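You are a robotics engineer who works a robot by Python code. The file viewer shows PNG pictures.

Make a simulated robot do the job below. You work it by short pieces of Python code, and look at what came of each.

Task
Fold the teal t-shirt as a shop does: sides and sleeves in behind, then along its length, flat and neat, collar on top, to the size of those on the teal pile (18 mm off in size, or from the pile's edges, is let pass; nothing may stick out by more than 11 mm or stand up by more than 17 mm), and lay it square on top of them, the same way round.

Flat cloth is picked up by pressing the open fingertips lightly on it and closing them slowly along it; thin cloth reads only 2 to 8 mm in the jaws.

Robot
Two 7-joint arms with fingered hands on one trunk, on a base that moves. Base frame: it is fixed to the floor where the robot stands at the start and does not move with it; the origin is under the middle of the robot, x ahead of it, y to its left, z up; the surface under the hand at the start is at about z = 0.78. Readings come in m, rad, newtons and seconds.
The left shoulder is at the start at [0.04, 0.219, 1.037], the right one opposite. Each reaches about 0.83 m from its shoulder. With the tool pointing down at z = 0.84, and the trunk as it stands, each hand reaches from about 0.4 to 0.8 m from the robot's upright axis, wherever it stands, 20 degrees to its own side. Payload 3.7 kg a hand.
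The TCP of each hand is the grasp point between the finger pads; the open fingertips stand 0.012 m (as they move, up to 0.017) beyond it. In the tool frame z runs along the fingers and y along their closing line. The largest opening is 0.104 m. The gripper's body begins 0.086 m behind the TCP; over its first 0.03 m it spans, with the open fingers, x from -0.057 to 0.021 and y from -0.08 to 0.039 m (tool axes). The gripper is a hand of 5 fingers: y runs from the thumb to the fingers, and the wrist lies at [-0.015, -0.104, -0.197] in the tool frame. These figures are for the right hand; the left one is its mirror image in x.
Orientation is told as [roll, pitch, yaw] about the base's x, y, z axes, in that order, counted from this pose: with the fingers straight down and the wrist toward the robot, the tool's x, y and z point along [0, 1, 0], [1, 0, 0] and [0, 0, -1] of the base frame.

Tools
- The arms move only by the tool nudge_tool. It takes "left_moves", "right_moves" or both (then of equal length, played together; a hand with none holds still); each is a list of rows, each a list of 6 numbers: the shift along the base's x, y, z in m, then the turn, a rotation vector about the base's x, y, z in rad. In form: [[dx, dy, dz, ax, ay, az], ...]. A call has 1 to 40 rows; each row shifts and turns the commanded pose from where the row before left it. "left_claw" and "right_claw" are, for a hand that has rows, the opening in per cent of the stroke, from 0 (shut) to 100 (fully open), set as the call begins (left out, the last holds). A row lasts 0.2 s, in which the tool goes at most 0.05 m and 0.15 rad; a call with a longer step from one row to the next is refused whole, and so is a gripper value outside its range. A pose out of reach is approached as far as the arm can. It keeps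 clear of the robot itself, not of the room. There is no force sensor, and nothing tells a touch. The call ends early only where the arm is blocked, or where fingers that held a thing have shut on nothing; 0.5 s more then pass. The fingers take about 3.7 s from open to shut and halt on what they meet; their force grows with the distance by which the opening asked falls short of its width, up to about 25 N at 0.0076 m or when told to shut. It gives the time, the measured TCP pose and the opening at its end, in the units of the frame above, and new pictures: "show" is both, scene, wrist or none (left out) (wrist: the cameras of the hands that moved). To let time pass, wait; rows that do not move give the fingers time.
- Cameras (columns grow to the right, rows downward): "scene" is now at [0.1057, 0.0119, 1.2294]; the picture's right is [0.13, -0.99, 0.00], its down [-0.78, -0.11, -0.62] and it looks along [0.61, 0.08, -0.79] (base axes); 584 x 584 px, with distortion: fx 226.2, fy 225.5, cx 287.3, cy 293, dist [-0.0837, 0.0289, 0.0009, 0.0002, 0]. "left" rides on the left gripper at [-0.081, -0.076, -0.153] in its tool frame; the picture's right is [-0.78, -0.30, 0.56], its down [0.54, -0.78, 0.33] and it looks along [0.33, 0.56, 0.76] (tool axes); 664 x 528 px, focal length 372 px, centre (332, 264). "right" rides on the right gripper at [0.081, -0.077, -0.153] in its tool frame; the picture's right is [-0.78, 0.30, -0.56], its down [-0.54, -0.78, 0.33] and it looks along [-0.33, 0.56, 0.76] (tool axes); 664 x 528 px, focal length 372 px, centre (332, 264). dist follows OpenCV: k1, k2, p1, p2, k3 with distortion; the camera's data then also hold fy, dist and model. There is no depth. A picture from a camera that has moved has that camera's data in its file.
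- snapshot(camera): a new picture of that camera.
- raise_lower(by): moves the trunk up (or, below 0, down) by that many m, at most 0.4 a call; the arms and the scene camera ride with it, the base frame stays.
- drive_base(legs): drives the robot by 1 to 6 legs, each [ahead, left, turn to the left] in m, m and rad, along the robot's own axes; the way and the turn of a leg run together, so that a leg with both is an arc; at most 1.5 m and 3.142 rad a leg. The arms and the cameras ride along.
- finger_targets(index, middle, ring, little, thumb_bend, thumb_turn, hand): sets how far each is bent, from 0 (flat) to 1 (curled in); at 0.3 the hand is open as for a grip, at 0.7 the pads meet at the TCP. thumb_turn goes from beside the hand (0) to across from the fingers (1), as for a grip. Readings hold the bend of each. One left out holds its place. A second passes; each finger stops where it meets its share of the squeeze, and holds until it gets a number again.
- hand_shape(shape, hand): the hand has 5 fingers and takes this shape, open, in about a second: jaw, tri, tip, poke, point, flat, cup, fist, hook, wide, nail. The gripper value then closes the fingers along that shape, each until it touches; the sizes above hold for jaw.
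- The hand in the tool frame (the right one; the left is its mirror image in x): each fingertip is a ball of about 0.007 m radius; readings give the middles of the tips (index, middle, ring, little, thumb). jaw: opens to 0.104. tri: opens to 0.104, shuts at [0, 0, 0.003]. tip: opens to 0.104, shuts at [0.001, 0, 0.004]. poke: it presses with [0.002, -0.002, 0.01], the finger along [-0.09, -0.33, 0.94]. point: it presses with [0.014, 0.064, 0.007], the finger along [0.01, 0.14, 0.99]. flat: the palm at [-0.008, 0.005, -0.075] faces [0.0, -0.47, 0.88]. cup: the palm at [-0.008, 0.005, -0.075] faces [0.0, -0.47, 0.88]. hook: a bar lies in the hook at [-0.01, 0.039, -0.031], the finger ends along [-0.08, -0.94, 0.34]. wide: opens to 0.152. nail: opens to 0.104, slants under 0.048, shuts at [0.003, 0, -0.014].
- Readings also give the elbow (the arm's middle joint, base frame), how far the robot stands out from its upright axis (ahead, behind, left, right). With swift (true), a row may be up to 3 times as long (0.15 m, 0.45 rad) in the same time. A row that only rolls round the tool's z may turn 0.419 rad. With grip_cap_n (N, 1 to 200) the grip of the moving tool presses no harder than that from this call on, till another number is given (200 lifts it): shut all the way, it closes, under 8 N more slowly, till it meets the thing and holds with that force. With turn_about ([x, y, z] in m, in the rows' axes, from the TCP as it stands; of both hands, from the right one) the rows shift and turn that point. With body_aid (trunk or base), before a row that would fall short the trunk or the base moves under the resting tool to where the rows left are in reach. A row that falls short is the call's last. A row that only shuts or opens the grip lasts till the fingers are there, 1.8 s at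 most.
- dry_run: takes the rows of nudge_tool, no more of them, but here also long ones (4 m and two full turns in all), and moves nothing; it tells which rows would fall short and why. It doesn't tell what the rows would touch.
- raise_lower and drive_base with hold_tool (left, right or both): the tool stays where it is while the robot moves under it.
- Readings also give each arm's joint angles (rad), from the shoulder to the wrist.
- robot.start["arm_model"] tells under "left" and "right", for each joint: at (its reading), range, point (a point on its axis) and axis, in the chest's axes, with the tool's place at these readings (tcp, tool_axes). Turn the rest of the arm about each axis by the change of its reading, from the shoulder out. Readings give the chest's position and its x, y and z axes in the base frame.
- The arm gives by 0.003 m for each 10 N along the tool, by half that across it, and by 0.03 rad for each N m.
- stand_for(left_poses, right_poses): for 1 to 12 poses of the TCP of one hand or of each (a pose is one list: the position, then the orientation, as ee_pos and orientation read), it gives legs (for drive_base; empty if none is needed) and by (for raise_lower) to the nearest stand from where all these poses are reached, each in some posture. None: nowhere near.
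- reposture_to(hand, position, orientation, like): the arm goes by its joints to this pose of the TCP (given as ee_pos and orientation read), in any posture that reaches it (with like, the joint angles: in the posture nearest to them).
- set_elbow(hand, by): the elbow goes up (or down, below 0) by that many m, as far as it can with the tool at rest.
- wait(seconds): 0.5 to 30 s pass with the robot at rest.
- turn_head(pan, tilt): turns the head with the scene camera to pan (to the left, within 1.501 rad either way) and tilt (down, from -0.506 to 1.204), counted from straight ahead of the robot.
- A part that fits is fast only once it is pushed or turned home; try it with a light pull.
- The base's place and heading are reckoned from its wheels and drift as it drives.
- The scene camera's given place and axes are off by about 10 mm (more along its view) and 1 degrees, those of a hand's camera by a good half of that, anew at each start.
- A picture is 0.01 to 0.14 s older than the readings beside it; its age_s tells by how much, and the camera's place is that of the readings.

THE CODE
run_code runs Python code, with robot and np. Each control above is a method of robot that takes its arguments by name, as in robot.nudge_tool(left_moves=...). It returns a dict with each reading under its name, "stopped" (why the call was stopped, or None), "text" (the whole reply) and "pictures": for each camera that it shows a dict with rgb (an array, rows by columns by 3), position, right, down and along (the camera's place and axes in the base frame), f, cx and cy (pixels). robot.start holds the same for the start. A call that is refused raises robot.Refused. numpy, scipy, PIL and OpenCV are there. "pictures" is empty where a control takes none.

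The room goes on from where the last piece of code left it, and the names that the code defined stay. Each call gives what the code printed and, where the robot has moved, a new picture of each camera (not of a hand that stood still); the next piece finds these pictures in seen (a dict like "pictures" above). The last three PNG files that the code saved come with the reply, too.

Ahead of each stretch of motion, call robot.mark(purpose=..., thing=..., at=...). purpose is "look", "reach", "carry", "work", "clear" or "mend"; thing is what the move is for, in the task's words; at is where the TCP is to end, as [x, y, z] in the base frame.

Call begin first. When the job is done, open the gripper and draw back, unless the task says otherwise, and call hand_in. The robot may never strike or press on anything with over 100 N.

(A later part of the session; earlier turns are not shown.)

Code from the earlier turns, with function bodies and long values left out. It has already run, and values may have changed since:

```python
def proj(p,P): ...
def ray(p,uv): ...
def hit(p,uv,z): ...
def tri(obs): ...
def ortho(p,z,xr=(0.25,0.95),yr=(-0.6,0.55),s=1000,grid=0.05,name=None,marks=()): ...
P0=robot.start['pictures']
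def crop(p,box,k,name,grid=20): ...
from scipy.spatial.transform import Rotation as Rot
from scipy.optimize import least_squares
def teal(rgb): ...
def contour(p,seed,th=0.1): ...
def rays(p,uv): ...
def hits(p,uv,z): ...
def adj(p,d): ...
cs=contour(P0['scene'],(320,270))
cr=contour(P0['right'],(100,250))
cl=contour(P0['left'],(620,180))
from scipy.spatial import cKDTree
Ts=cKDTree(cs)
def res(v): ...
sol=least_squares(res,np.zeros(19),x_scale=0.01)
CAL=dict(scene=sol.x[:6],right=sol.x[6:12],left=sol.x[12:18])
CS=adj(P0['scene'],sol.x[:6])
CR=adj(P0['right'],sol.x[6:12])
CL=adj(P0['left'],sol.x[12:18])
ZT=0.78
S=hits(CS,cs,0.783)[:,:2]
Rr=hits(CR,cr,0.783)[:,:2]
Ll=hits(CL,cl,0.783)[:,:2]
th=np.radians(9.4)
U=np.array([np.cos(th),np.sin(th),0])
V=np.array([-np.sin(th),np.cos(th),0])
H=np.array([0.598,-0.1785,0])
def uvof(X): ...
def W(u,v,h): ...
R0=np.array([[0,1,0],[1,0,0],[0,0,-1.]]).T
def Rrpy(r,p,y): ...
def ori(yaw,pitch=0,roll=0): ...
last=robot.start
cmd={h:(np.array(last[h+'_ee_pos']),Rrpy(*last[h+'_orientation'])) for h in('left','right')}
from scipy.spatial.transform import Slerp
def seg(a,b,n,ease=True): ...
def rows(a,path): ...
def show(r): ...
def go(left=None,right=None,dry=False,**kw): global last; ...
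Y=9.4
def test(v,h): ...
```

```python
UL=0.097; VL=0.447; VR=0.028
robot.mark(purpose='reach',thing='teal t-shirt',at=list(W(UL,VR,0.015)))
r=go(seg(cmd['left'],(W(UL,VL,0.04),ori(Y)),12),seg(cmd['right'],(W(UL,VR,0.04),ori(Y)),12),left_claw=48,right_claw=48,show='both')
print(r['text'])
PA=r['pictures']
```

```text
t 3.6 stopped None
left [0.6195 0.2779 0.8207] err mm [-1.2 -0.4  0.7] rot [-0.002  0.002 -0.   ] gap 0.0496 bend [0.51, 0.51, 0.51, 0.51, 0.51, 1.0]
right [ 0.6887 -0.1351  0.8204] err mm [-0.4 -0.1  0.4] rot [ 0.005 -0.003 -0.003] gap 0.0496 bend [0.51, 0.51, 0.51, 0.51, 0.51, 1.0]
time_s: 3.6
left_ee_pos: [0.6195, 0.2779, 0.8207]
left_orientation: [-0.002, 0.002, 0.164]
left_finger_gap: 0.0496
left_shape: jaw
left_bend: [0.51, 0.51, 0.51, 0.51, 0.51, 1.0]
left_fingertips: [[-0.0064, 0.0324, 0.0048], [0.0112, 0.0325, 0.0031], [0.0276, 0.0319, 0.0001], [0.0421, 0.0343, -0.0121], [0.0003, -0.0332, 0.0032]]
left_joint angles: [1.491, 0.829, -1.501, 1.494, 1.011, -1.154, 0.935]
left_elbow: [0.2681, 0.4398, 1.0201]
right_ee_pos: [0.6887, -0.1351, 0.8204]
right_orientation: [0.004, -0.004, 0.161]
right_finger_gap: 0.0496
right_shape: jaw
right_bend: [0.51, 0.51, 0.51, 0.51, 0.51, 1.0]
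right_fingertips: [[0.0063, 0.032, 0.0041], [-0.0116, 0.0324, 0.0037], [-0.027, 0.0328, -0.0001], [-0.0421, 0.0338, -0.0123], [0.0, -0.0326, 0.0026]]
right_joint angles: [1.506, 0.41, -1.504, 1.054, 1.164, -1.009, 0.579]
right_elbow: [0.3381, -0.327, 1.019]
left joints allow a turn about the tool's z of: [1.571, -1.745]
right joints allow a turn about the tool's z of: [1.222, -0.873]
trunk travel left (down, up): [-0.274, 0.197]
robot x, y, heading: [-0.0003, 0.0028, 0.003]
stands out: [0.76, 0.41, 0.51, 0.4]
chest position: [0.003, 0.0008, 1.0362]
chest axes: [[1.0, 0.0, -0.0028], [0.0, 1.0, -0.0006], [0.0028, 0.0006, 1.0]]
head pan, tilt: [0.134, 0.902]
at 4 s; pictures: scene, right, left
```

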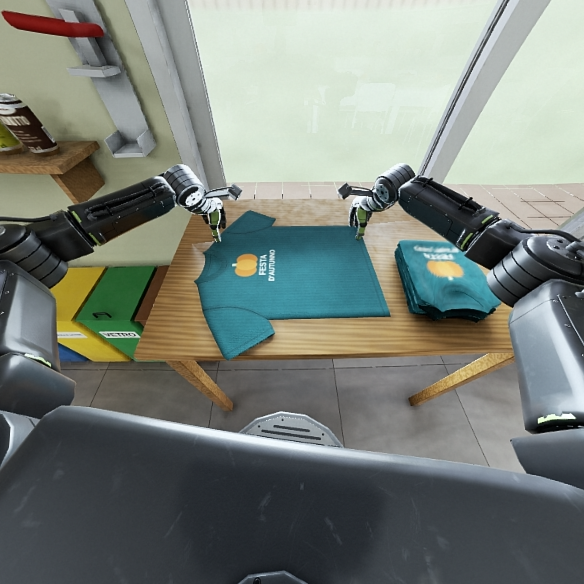

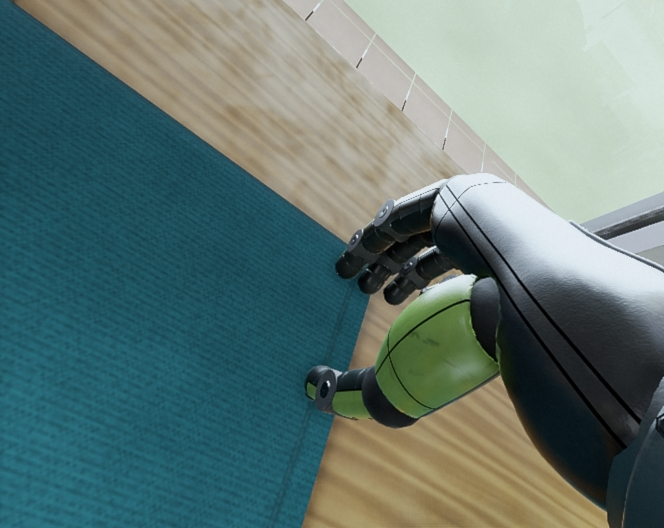

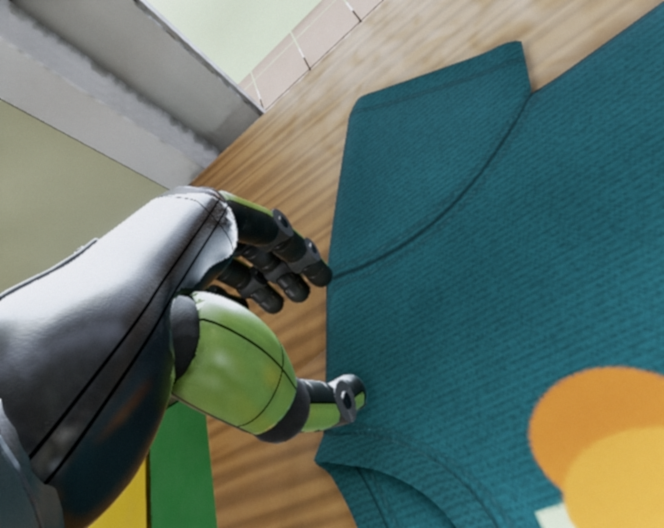

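```python
def tips(r,h):
    R=Rrpy(*r[h+'_orientation']).as_matrix()@R0
    return np.array(r[h+'_ee_pos'])+np.array(r[h+'_fingertips'])@R.T
cl2=contour(PA['left'],(500,250)); cr2=contour(PA['right'],(150,300))
for h,c1,c2,sel in(('left',cl,cl2,(cl2[:,0]>340)&(cl2[:,1]<200)|(cl2[:,1]>440)),('right',cr,cr2,(cr2[:,1]<220)|(cr2[:,1]>440))):
    for z in np.arange(0.770,0.796,0.003):
        A=hits(P0[h],c1,z)[:,:2]; B=hits(PA[h],c2[sel],z)[:,:2]
        d,_=cKDTree(A).query(B); print(h,round(z,3),(np.mean(np.minimum(d,0.006))*1000).round(2),end=' | ')
    print()
ortho(PA['left'],0.783,xr=(0.45,0.85),yr=(0.05,0.45),s=2000,name='a.png',marks=tips(last,'left'))
ortho(PA['right'],0.783,xr=(0.5,0.9),yr=(-0.3,0.1),s=2000,name='b.png',marks=tips(last,'right'))
for h,c in(('left',cl2),('right',cr2)):
    q=uvof(hits(PA[h],c,0.783)); print(h,'umax',q[:,0].max().round(4))
    for v in(0.08,0.15,0.2,0.27):
        m=abs(q[:,1]-v)<0.004
        if m.any(): print('  v',v,q[m,0].max().round(4))
    for u in(0.04,0.05,0.095):
        m=abs(q[:,0]-u)<0.002
        if m.any(): print('  u',u,q[m,1].min().round(4),q[m,1].max().round(4))
```

```text
left 0.77 4.09 | left 0.773 3.65 | left 0.776 3.12 | left 0.779 2.5 | left 0.782 2.3 | left 0.785 2.31 | left 0.788 2.43 | left 0.791 3.08 | left 0.794 3.88 | 
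right 0.77 4.03 | right 0.773 3.78 | right 0.776 3.38 | right 0.779 2.98 | right 0.782 2.58 | right 0.785 2.18 | right 0.788 1.78 | right 0.791 1.52 | right 0.794 1.55 | 
left umax 0.2761
  v 0.27 0.1763
  u 0.04 0.3499 0.4934
  u 0.05 0.4981 0.5013
  u 0.095 0.4769 0.4783
right umax 0.1914
  v 0.08 0.1818
  v 0.15 0.1821
  v 0.2 0.1824
  u 0.04 -0.0084 -0.0082
  u 0.05 -0.0084 -0.0082
  u 0.095 -0.0383 -0.0209
at 4 s; pictures: a.png, b.png
```

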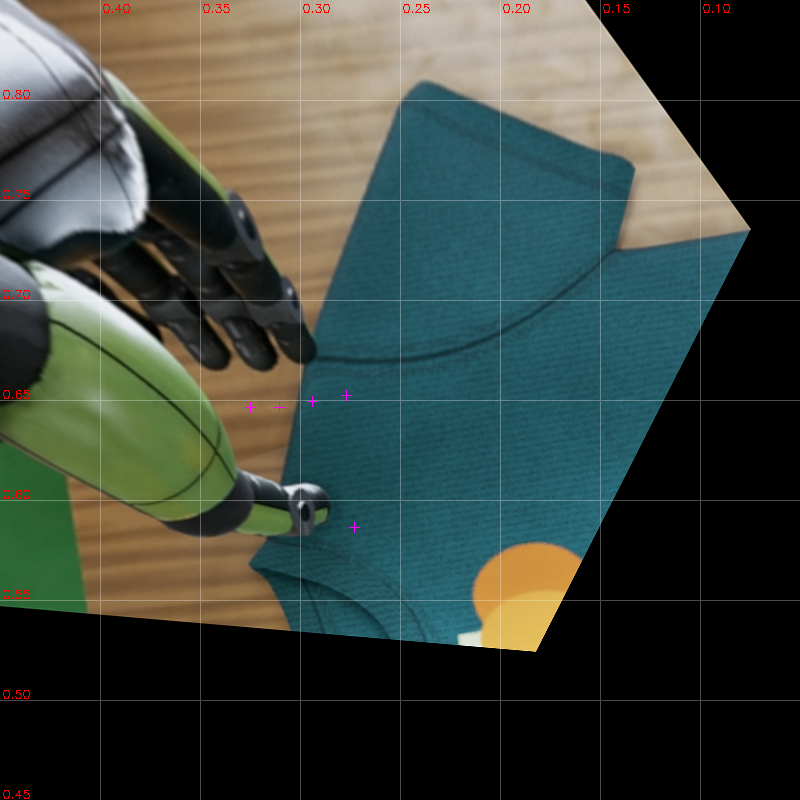

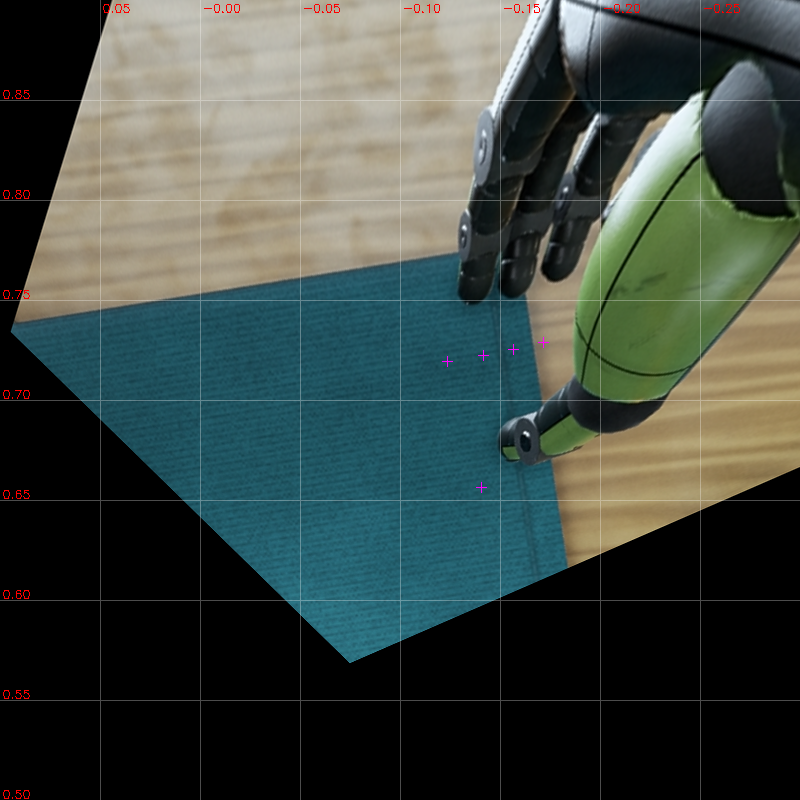

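```python
VL=0.444; VR=0.026
r=go(seg(cmd['left'],(W(UL,VL,0.018),ori(Y)),3),seg(cmd['right'],(W(UL,VR,0.018),ori(Y)),3))
print(tips(r,'left')[:,2].round(4),tips(r,'right')[:,2].round(4))
r=go([(W(UL,VL,0.014),ori(Y))],[(W(UL,VR,0.014),ori(Y))],show='both')
print(tips(r,'left')[:,2].round(4),tips(r,'right')[:,2].round(4))
print(r['left_fingertips'],r['right_fingertips'])
```

```text
t 4.6 stopped None
left [0.6202 0.2748 0.7986] err mm [-1.  -0.6  0.6] rot [-0.002  0.002 -0.   ] gap 0.0496 bend [0.51, 0.51, 0.51, 0.51, 0.51, 1.0]
right [ 0.6888 -0.1372  0.7985] err mm [-0.7 -0.2  0.5] rot [ 0.005 -0.003 -0.003] gap 0.0496 bend [0.51, 0.51, 0.51, 0.51, 0.51, 1.0]
[0.7937 0.7954 0.7984 0.8105 0.7955] [0.7946 0.7949 0.7986 0.8108 0.7958]
t 5.1 stopped None
left [0.6198 0.2753 0.7948] err mm [-1.4 -0.1  0.8] rot [-0.002  0.002  0.002] gap 0.0496 bend [0.51, 0.51, 0.51, 0.51, 0.51, 1.0]
right [ 0.6892 -0.137   0.7953] err mm [-0.3  0.   1.3] rot [ 0.005 -0.003 -0.003] gap 0.0496 bend [0.51, 0.51, 0.51, 0.51, 0.51, 1.0]
[0.7899 0.7916 0.7946 0.8067 0.7917] [0.7914 0.7917 0.7954 0.8076 0.7926]
[[-0.0064, 0.0324, 0.0048], [0.0112, 0.0325, 0.0031], [0.0276, 0.0319, 0.0001], [0.0421, 0.0343, -0.0121], [0.0003, -0.0332, 0.0032]] [[0.0063, 0.032, 0.0041], [-0.0116, 0.0324, 0.0037], [-0.027, 0.0328, -0.0001], [-0.0421, 0.0338, -0.0123], [0.0, -0.0326, 0.0026]]
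at 5 s; pictures: scene, right, left
```

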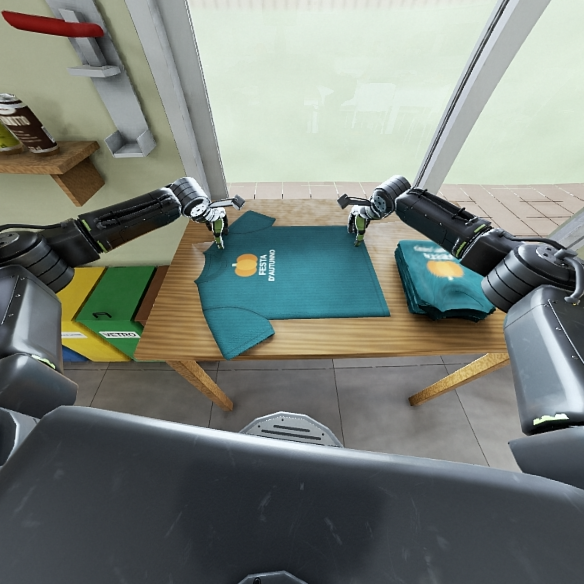

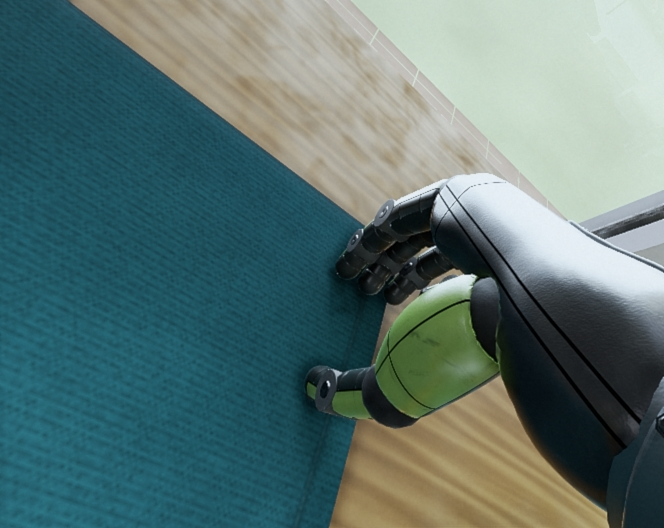

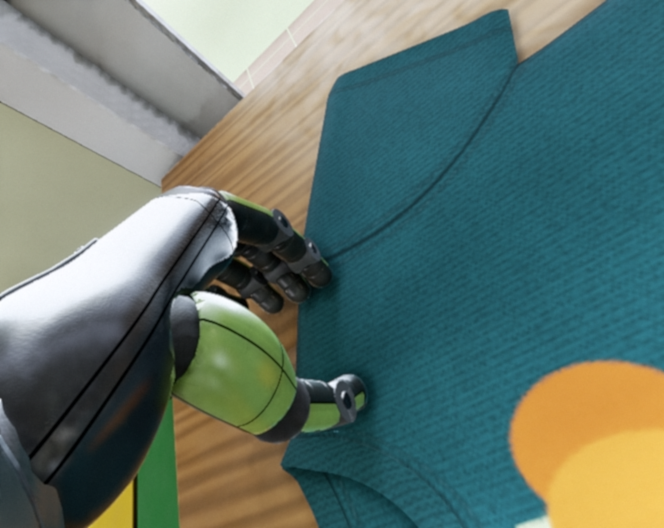

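```python
r=go([(W(UL,VL,0.011),ori(Y))],[(W(UL,VR,0.011),ori(Y))],show='both')
print(tips(r,'left')[:,2].round(4),tips(r,'right')[:,2].round(4))
print(r['left_fingertips'],r['right_fingertips'])
crop(r['pictures']['right'],(260,200,460,460),4,'a.png');crop(r['pictures']['left'],(220,200,420,460),4,'b.png')
```

```text
t 5.7 stopped None
left [0.6197 0.2751 0.7923] err mm [-1.5 -0.3  1.3] rot [-0.002  0.002 -0.   ] gap 0.0496 bend [0.51, 0.51, 0.51, 0.51, 0.51, 1.0]
right [ 0.689  -0.1368  0.7945] err mm [-0.5  0.2  3.5] rot [ 0.005 -0.006 -0.003] gap 0.0496 bend [0.51, 0.51, 0.51, 0.51, 0.51, 1.0]
[0.7874 0.7891 0.7921 0.8042 0.7892] [0.7906 0.791  0.7947 0.8069 0.7917]
[[-0.0064, 0.0324, 0.0048], [0.0112, 0.0325, 0.0031], [0.0276, 0.0319, 0.0001], [0.0421, 0.0343, -0.0121], [0.0003, -0.0332, 0.0032]] [[0.0063, 0.032, 0.0041], [-0.0116, 0.0324, 0.0037], [-0.027, 0.0328, -0.0001], [-0.0421, 0.0338, -0.0123], [0.0, -0.0326, 0.0026]]
at 6 s; pictures: scene, a.png, b.png
```

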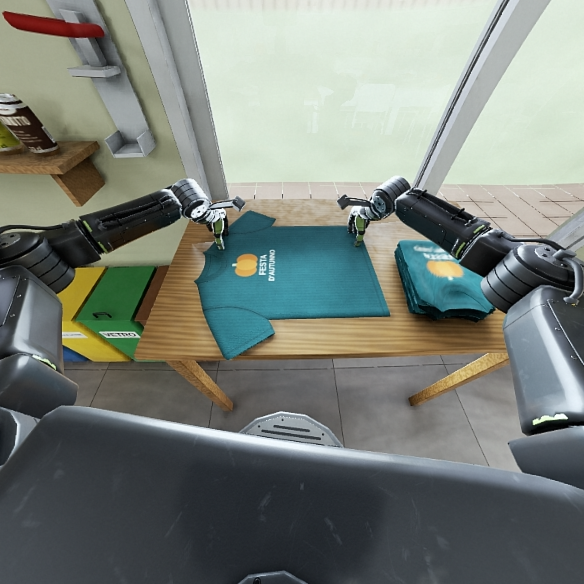

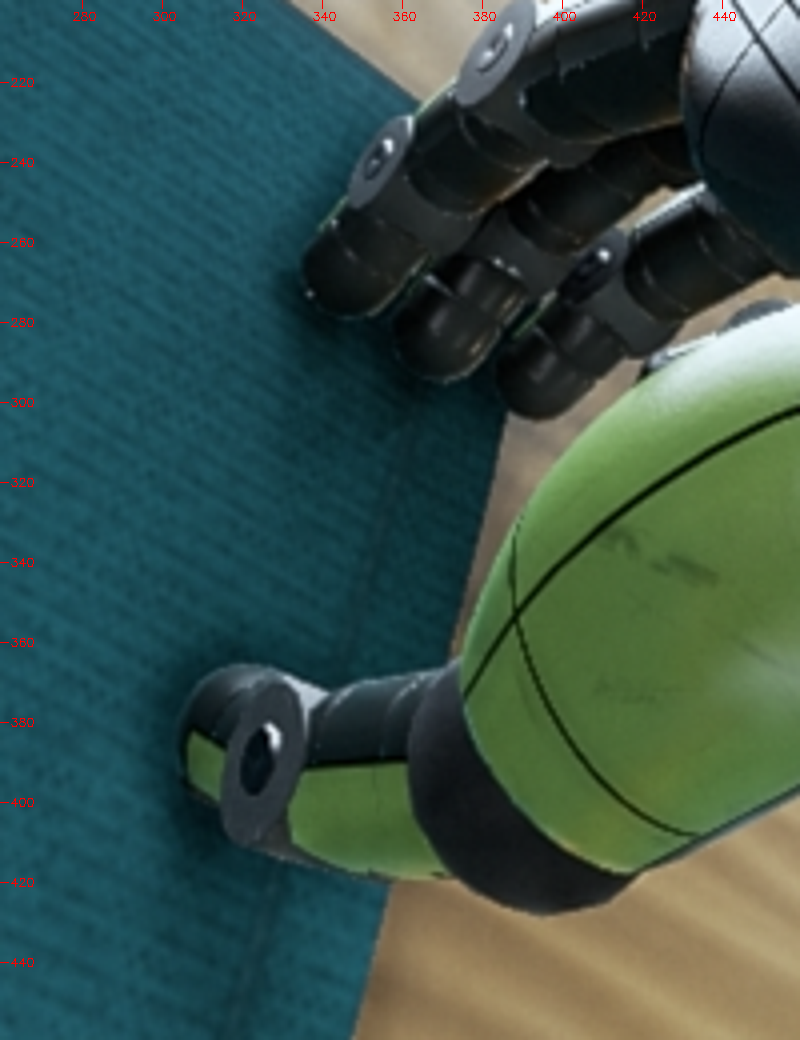

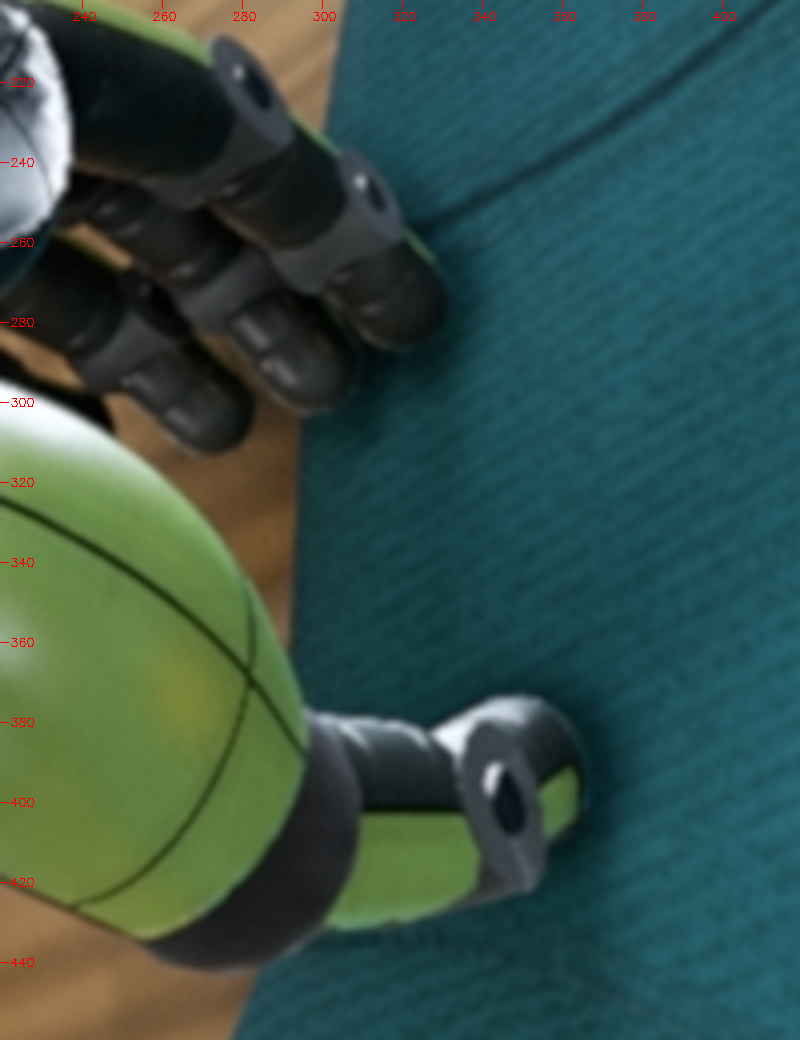

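```python
HL=0.0095; HR=0.012
go([(W(UL,VL,HL),ori(Y))],[(W(UL,VR,HR),ori(Y))])
r=go([cmd['left']]*10,[cmd['right']]*10,left_claw=0,right_claw=0,show='both')
print(r['left_fingertips'],r['right_fingertips'])
crop(r['pictures']['right'],(230,200,460,460),4,'a.png');crop(r['pictures']['left'],(220,200,450,460),4,'b.png')
```

```text
t 6.4 stopped None
left [0.6202 0.275  0.7918] err mm [-1.  -0.4  2.3] rot [-0.002 -0.    -0.   ] gap 0.0496 bend [0.51, 0.51, 0.51, 0.51, 0.51, 1.0]
right [ 0.6887 -0.137   0.7946] err mm [-0.8  0.   2.6] rot [ 0.005 -0.004 -0.003] gap 0.05 bend [0.51, 0.51, 0.51, 0.51, 0.51, 1.0]
t 10.5 stopped None
left [0.6201 0.2747 0.7929] err mm [-1.1 -0.7  3.4] rot [-0.004 -0.001 -0.   ] gap 0.0 bend [0.68, 0.7, 0.71, 0.72, 0.7, 1.0]
right [ 0.6889 -0.1368  0.7958] err mm [-0.6  0.2  3.8] rot [ 0.005 -0.004 -0.005] gap 0.0 bend [0.69, 0.7, 0.72, 0.72, 0.7, 1.0]
[[-0.0055, 0.005, 0.0056], [0.0102, 0.0057, 0.0052], [0.0272, 0.0004, 0.0011], [0.0435, 0.0004, -0.0119], [0.0002, -0.0105, 0.0035]] [[0.0061, 0.0038, 0.0039], [-0.0103, 0.0057, 0.0047], [-0.0275, 0.0004, -0.0002], [-0.0429, 0.0022, -0.0128], [0.0003, -0.0106, 0.0032]]
at 11 s; pictures: scene, right, left, a.png, b.png
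```

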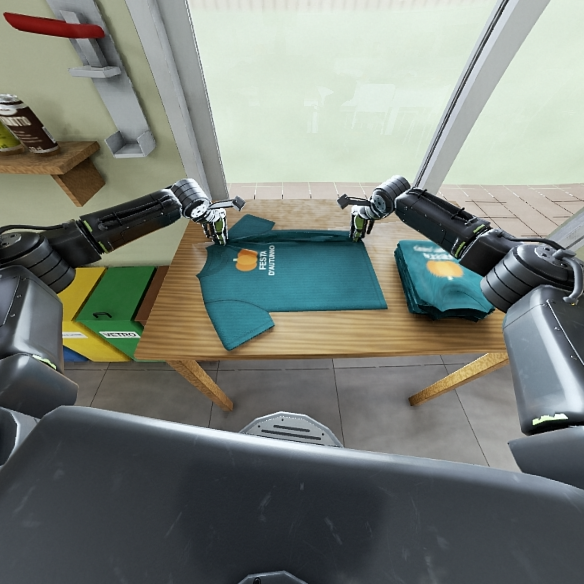

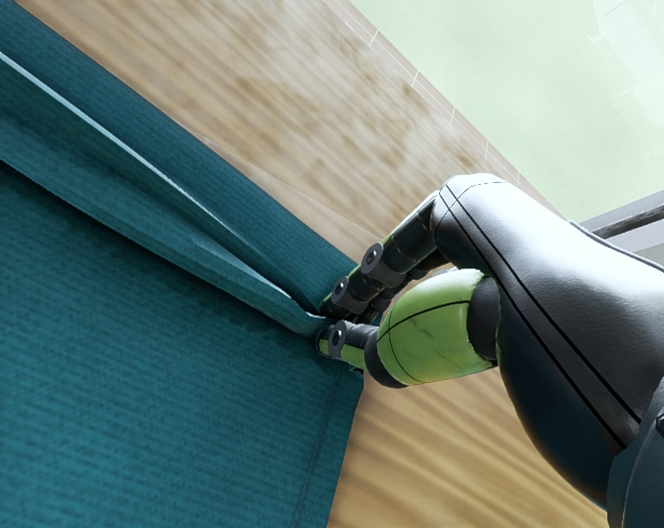

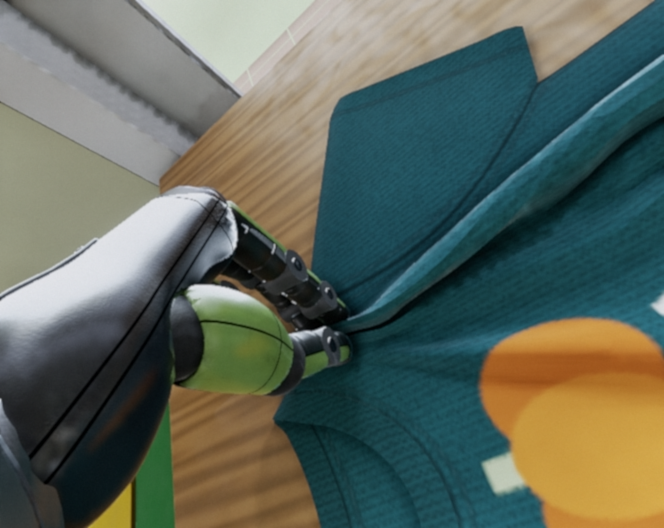

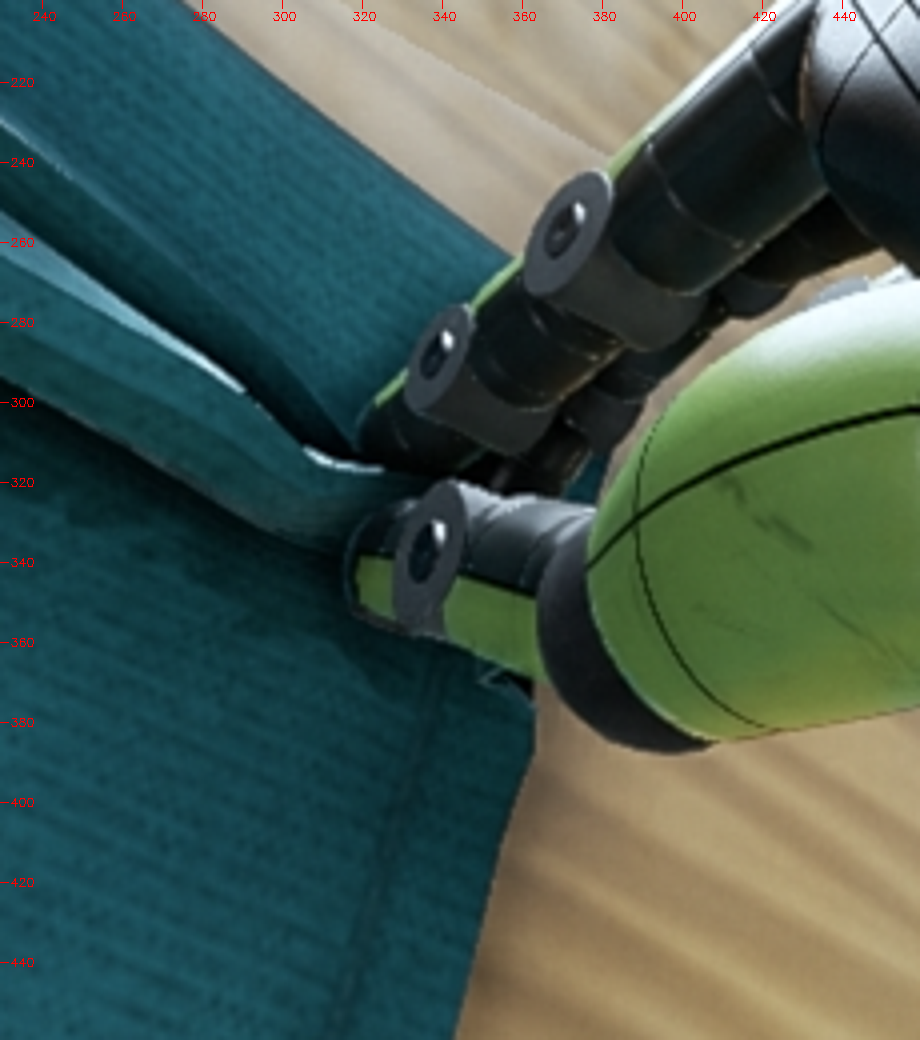

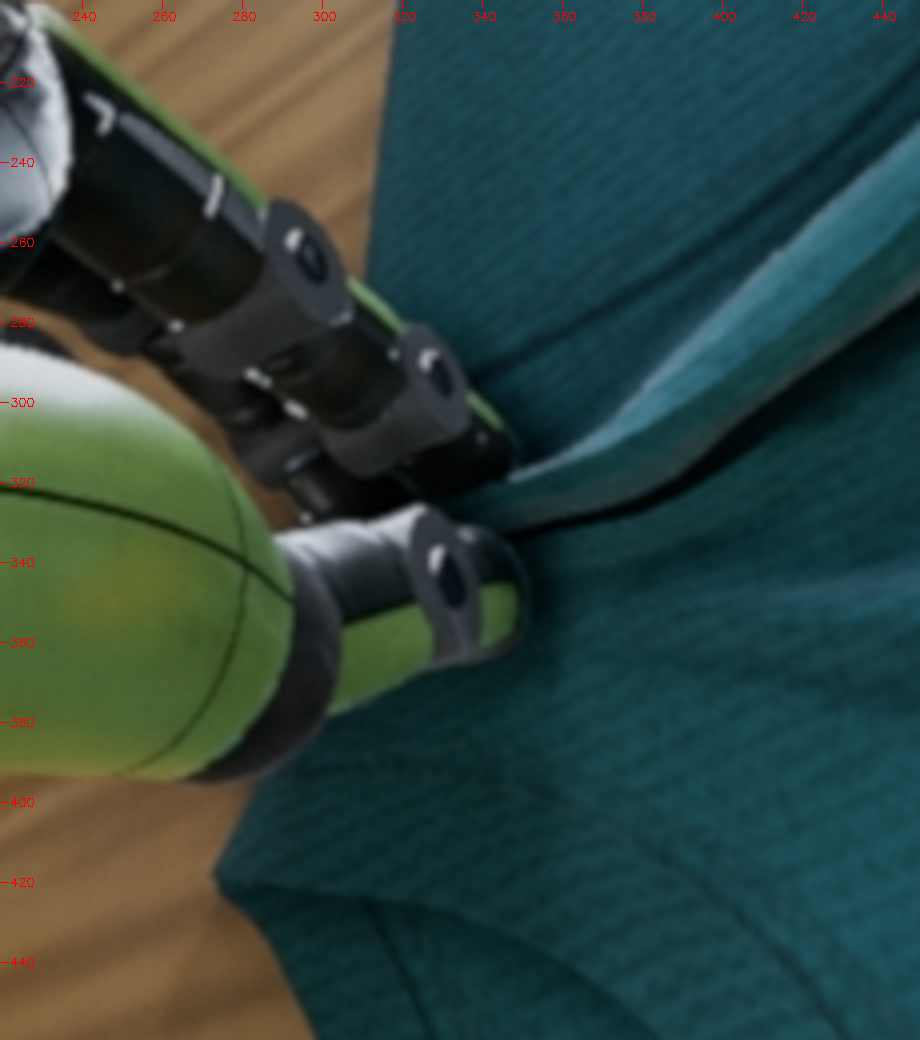

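```python
from scipy.interpolate import CubicSpline, PchipInterpolator
def curve(pts,n):
    pts=np.array(pts,float); d=np.r_[0,np.cumsum(np.linalg.norm(np.diff(pts[:,:3],axis=0),axis=1)+1e-6)]
    f=PchipInterpolator(d,pts); t=np.arange(1,n+1)/n; t=0.5*t+0.5*(3*t*t-2*t**3)
    return f(t*d[-1])
def uvpath(pts,n,yaw=None):  # u,v,h,pitch
    return [(W(*q[:3]),ori(Y if yaw is None else yaw,q[3])) for q in curve(pts,n)]
robot.mark(purpose='work',thing='teal t-shirt',at=list(W(0.105,VR,0.025)))
r=go(uvpath([(UL,VL,HL,0),(0.085,VL+.001,0.04,0),(0.03,VL+.002,0.10,0)],8),uvpath([(UL,VR,HR,0),(0.085,VR-.001,0.042,0),(0.03,VR-.002,0.102,0)],8),show='both')
def sc(r,name='s.png',box=(150,160,450,380),k=4): crop(r['pictures']['scene'],box,k,name)
sc(r)
```

```text
t 12.7 stopped None
left [0.5536 0.2667 0.8805] err mm [-1.2  0.3  0.5] rot [-0.002  0.002 -0.   ] gap 0.0 bend [0.67, 0.7, 0.71, 0.72, 0.7, 1.0]
right [ 0.623  -0.1499  0.8826] err mm [-0.7  0.   0.6] rot [ 0.005 -0.004 -0.003] gap 0.0 bend [0.69, 0.7, 0.72, 0.72, 0.7, 1.0]
at 13 s; pictures: scene, right, left, s.png
```

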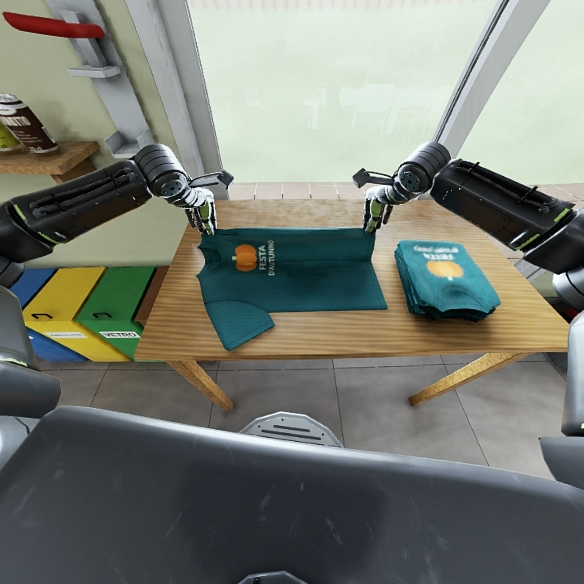

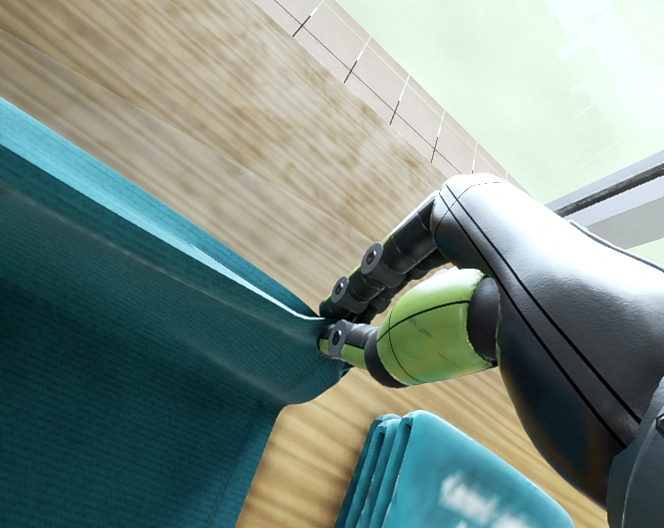

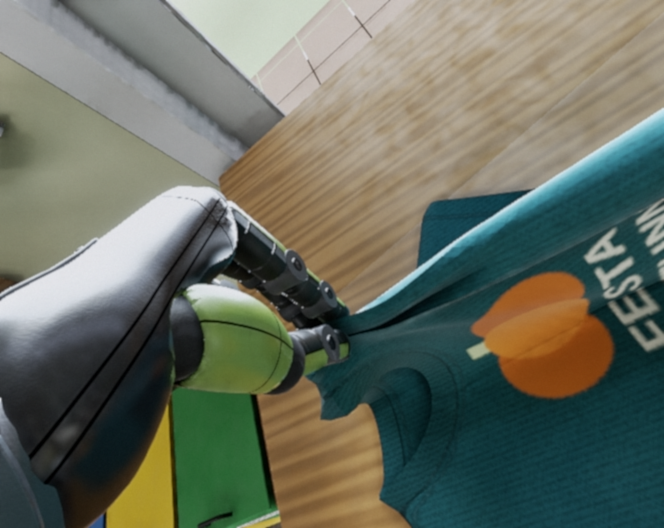

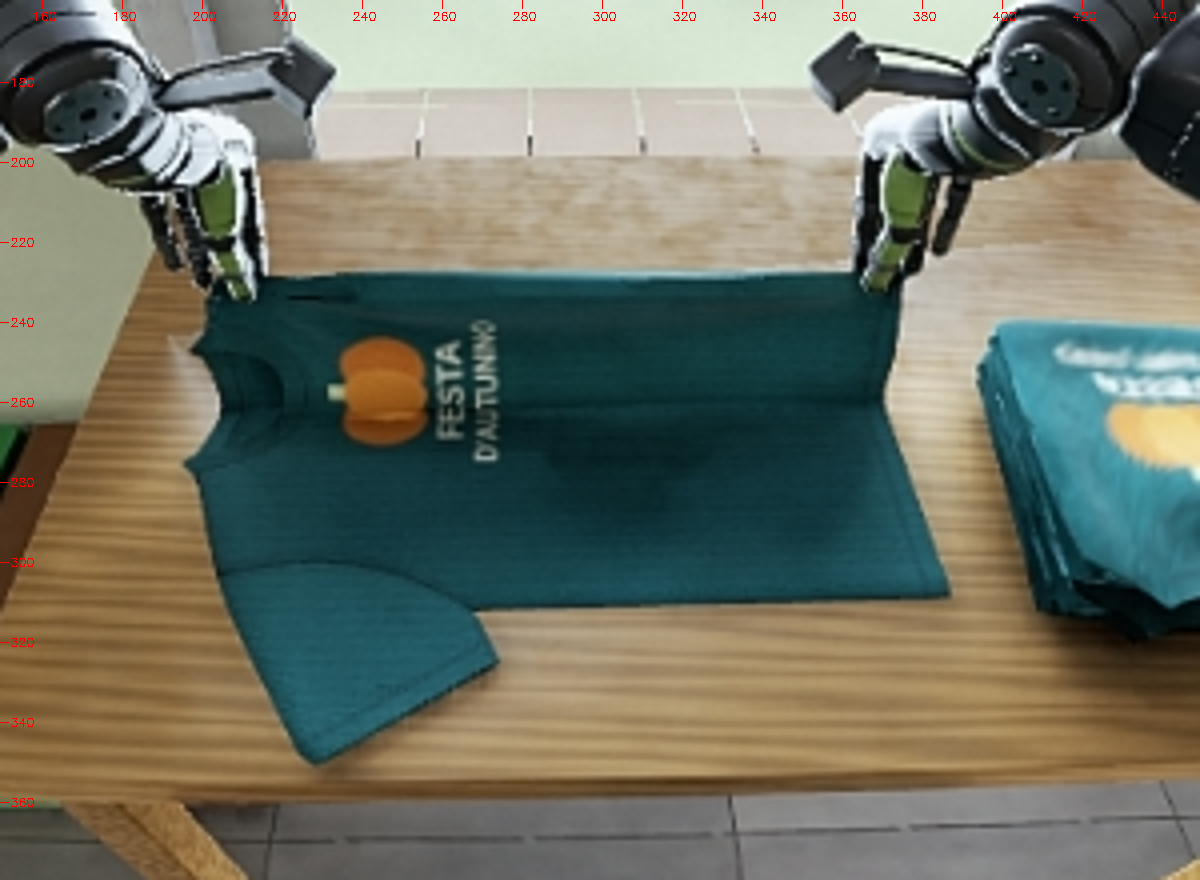

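```python
r=go(uvpath([(0.03,VL+.002,0.10,0),(-0.055,VL+.002,0.19,0)],7),uvpath([(0.03,VR-.002,0.102,0),(-0.055,VR-.002,0.192,0)],7),show='both')
sc(r); PB=r['pictures']
```

```text
t 14.8 stopped None
left [0.47   0.2526 0.9711] err mm [-0.9  0.1  1.1] rot [-0.002  0.002 -0.   ] gap 0.0 bend [0.67, 0.7, 0.71, 0.72, 0.7, 1.0]
right [ 0.5386 -0.1646  0.9728] err mm [-1.2 -0.8  0.8] rot [0.005 0.001 0.004] gap 0.0 bend [0.69, 0.7, 0.72, 0.72, 0.7, 1.0]
at 15 s; pictures: scene, right, left, s.png
```

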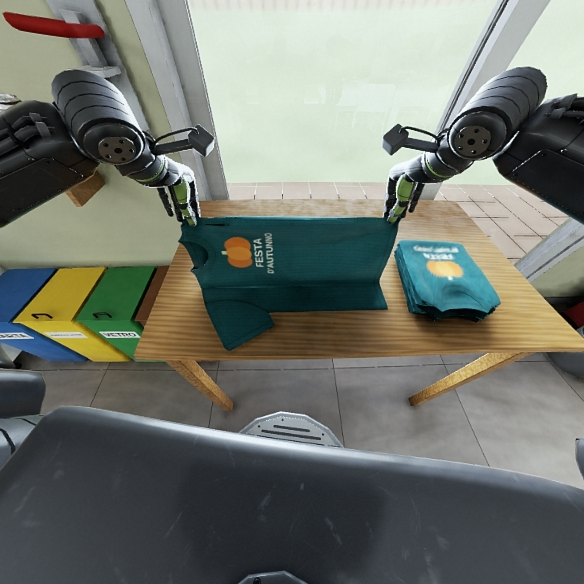

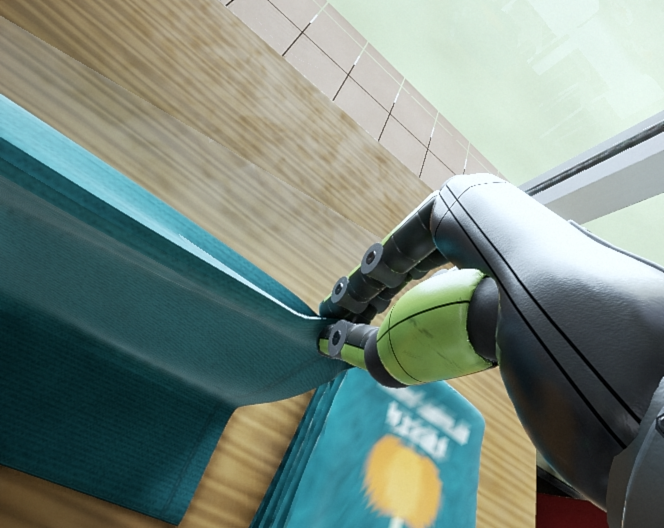

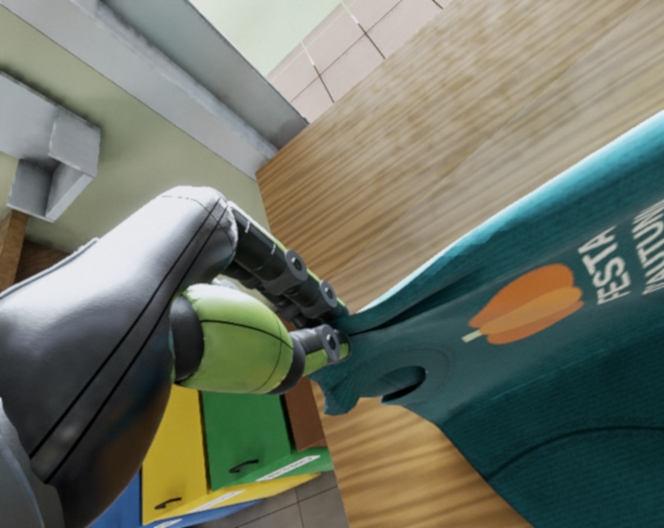

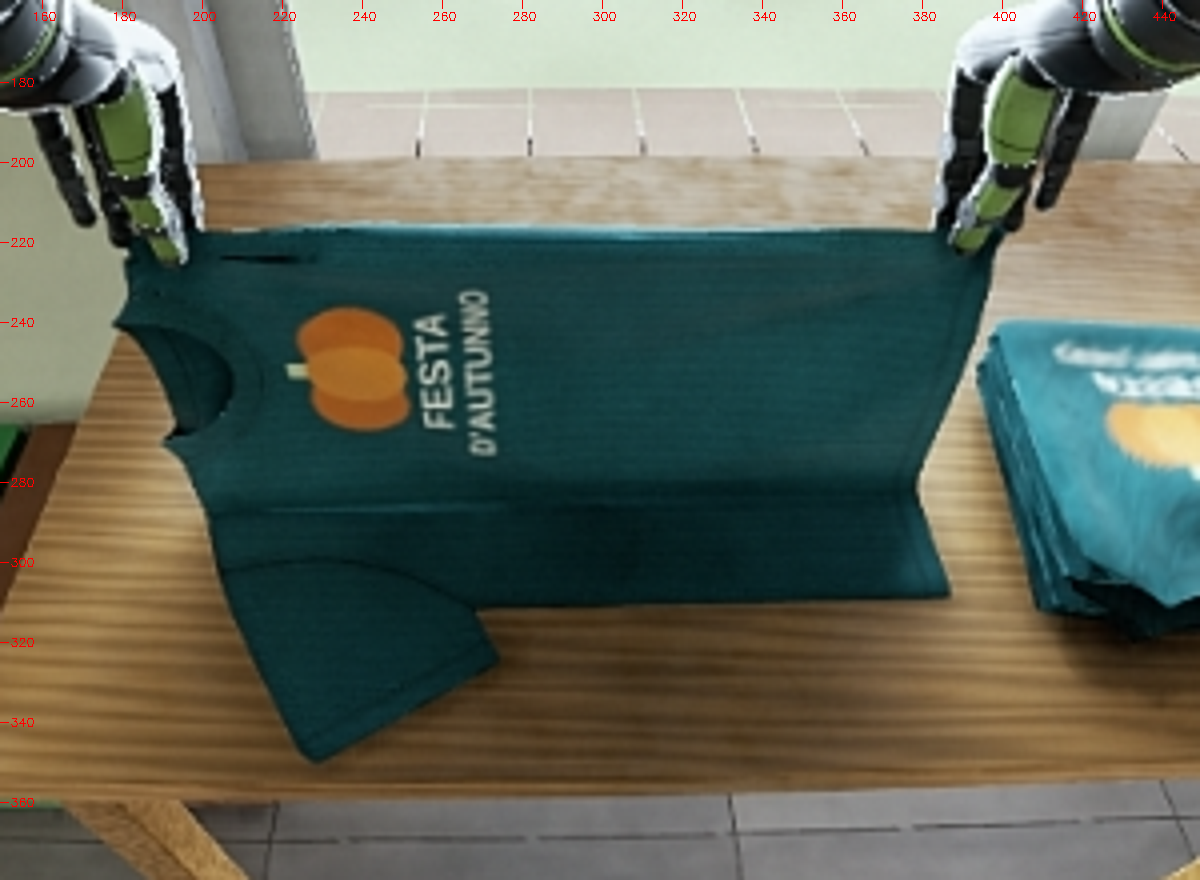

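```python
pts=[(-0.055,0.19,0),(-0.045,0.168,0),(0.005,0.12,2),(0.058,0.068,5),(0.10,0.032,8),(0.118,0.021,9)]
L=uvpath([(u,VL+.002,h,p) for u,h,p in pts],18); R_=uvpath([(u,VR-.002,h+0.002,p) for u,h,p in pts],18)
d=robot.dry_run(left_moves=rows(cmd['left'],L),right_moves=rows(cmd['right'],R_)); print(d['text'][:150])
if 'every row' in d['text']:
    robot.mark(purpose='work',thing='teal t-shirt',at=list(R_[-1][0]))
    r=go(L,R_,show='both'); sc(r)
```

```text
every row is in reach
left fingertips at the last pose, as now bent (base frame): [[0.646, 0.276, 0.796], [0.643, 0.291, 0.796], [0.636, 0.308, 0.801]
t 22.8 stopped None
left [0.6411 0.2808 0.8015] err mm [-0.5  0.   0.5] rot [-0.003 -0.003 -0.004] gap 0.0 bend [0.66, 0.7, 0.71, 0.72, 0.7, 1.0]
right [ 0.7097 -0.1365  0.8037] err mm [-0.8 -1.   0.7] rot [-0.005 -0.001 -0.001] gap 0.0 bend [0.69, 0.7, 0.72, 0.72, 0.7, 1.0]
at 23 s; pictures: scene, right, left, s.png
```

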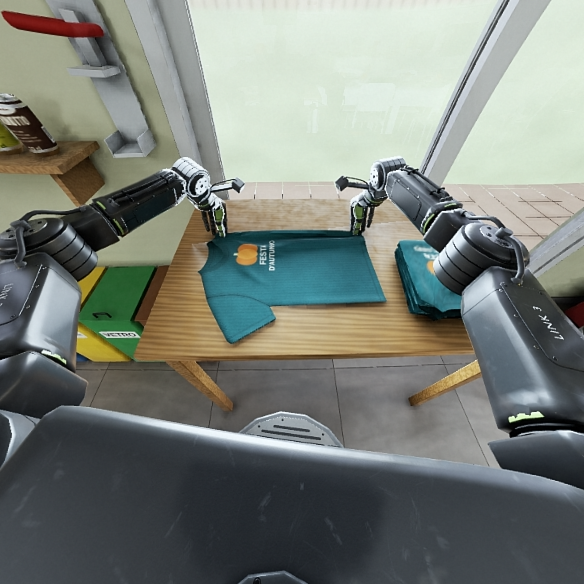

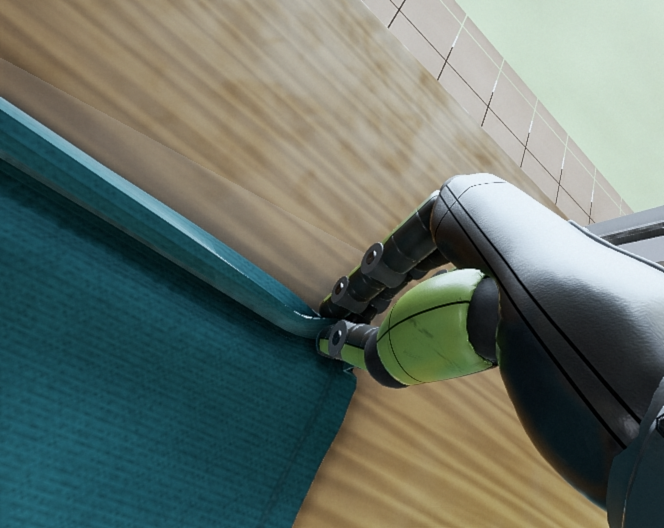

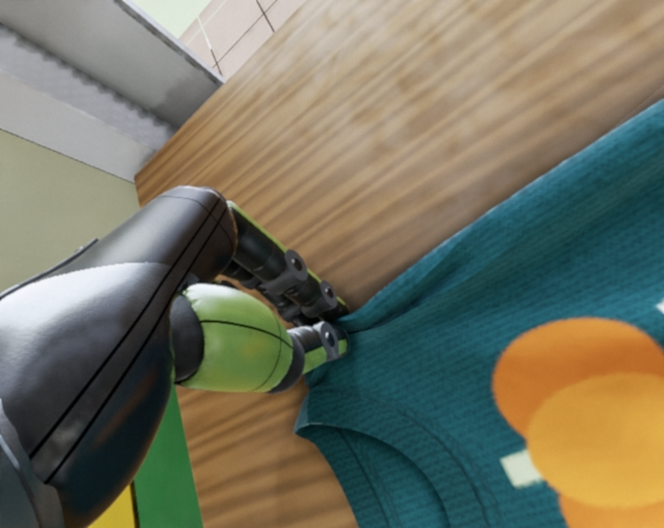

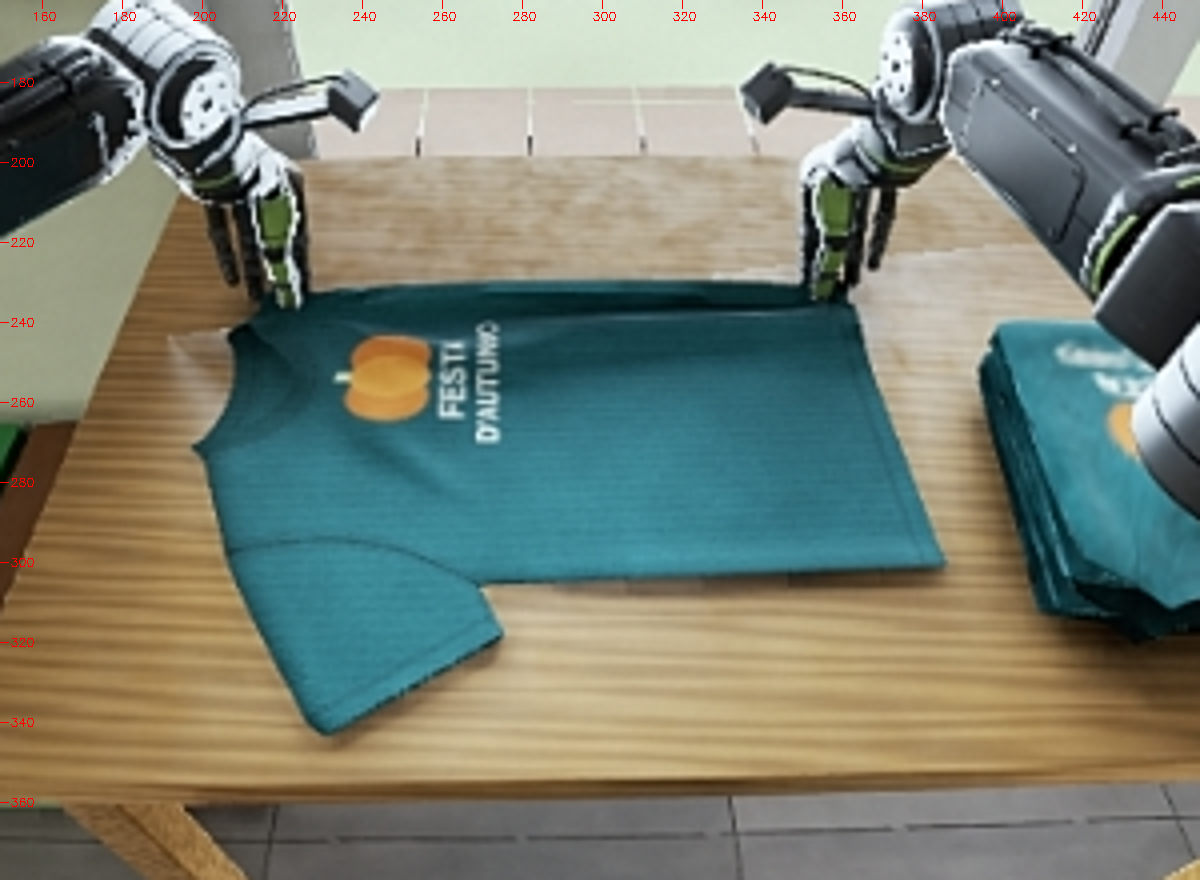

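```python
robot.mark(purpose='clear',thing='teal t-shirt',at=list(W(0.135,VR,0.06)))
pts=[(0.118,0.021,9),(0.126,0.023,6),(0.137,0.03,0),(0.14,0.045,-2),(0.135,0.07,0)]
def lin(pts,ns):
    out=[]
    for a,b,n in zip(pts[:-1],pts[1:],ns):
        a=np.array(a,float);b=np.array(b,float)
        out+=[a+(b-a)*(i+1)/n for i in range(n)]
    return out
q=lin(pts,[3,3,2,2])
L=[(W(u,VL+.002,h),ori(Y,p)) for u,h,p in q]; R_=[(W(u,VR-.002,h+.002),ori(Y,p)) for u,h,p in q]
d=robot.dry_run(left_moves=rows(cmd['left'],L),right_moves=rows(cmd['right'],R_)); print(d['text'][:150])
if 'every row' in d['text']:
    r=go(L,R_,left_claw=48,right_claw=48,show='both'); sc(r); PC=r['pictures']
    ortho(adj(PC['scene'],CAL['scene']),0.787,xr=(0.28,0.82),yr=(-0.3,0.4),s=1600,name='a.png')
```

```text
every row is in reach
left fingertips at the last pose, as now bent (base frame): [[0.665, 0.278, 0.846], [0.661, 0.294, 0.846], [0.653, 0.31, 0.85], 
t 25.9 stopped None
left [0.6573 0.2839 0.8509] err mm [-1.   0.3  0.9] rot [ 0.002 -0.003 -0.   ] gap 0.05 bend [0.51, 0.5, 0.51, 0.51, 0.51, 1.0]
right [ 0.7254 -0.1334  0.8522] err mm [-1.9 -0.6  0.2] rot [ 0.004 -0.001 -0.   ] gap 0.0504 bend [0.5, 0.51, 0.51, 0.51, 0.5, 1.0]
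at 26 s; pictures: scene, right, left, s.png, a.png
```

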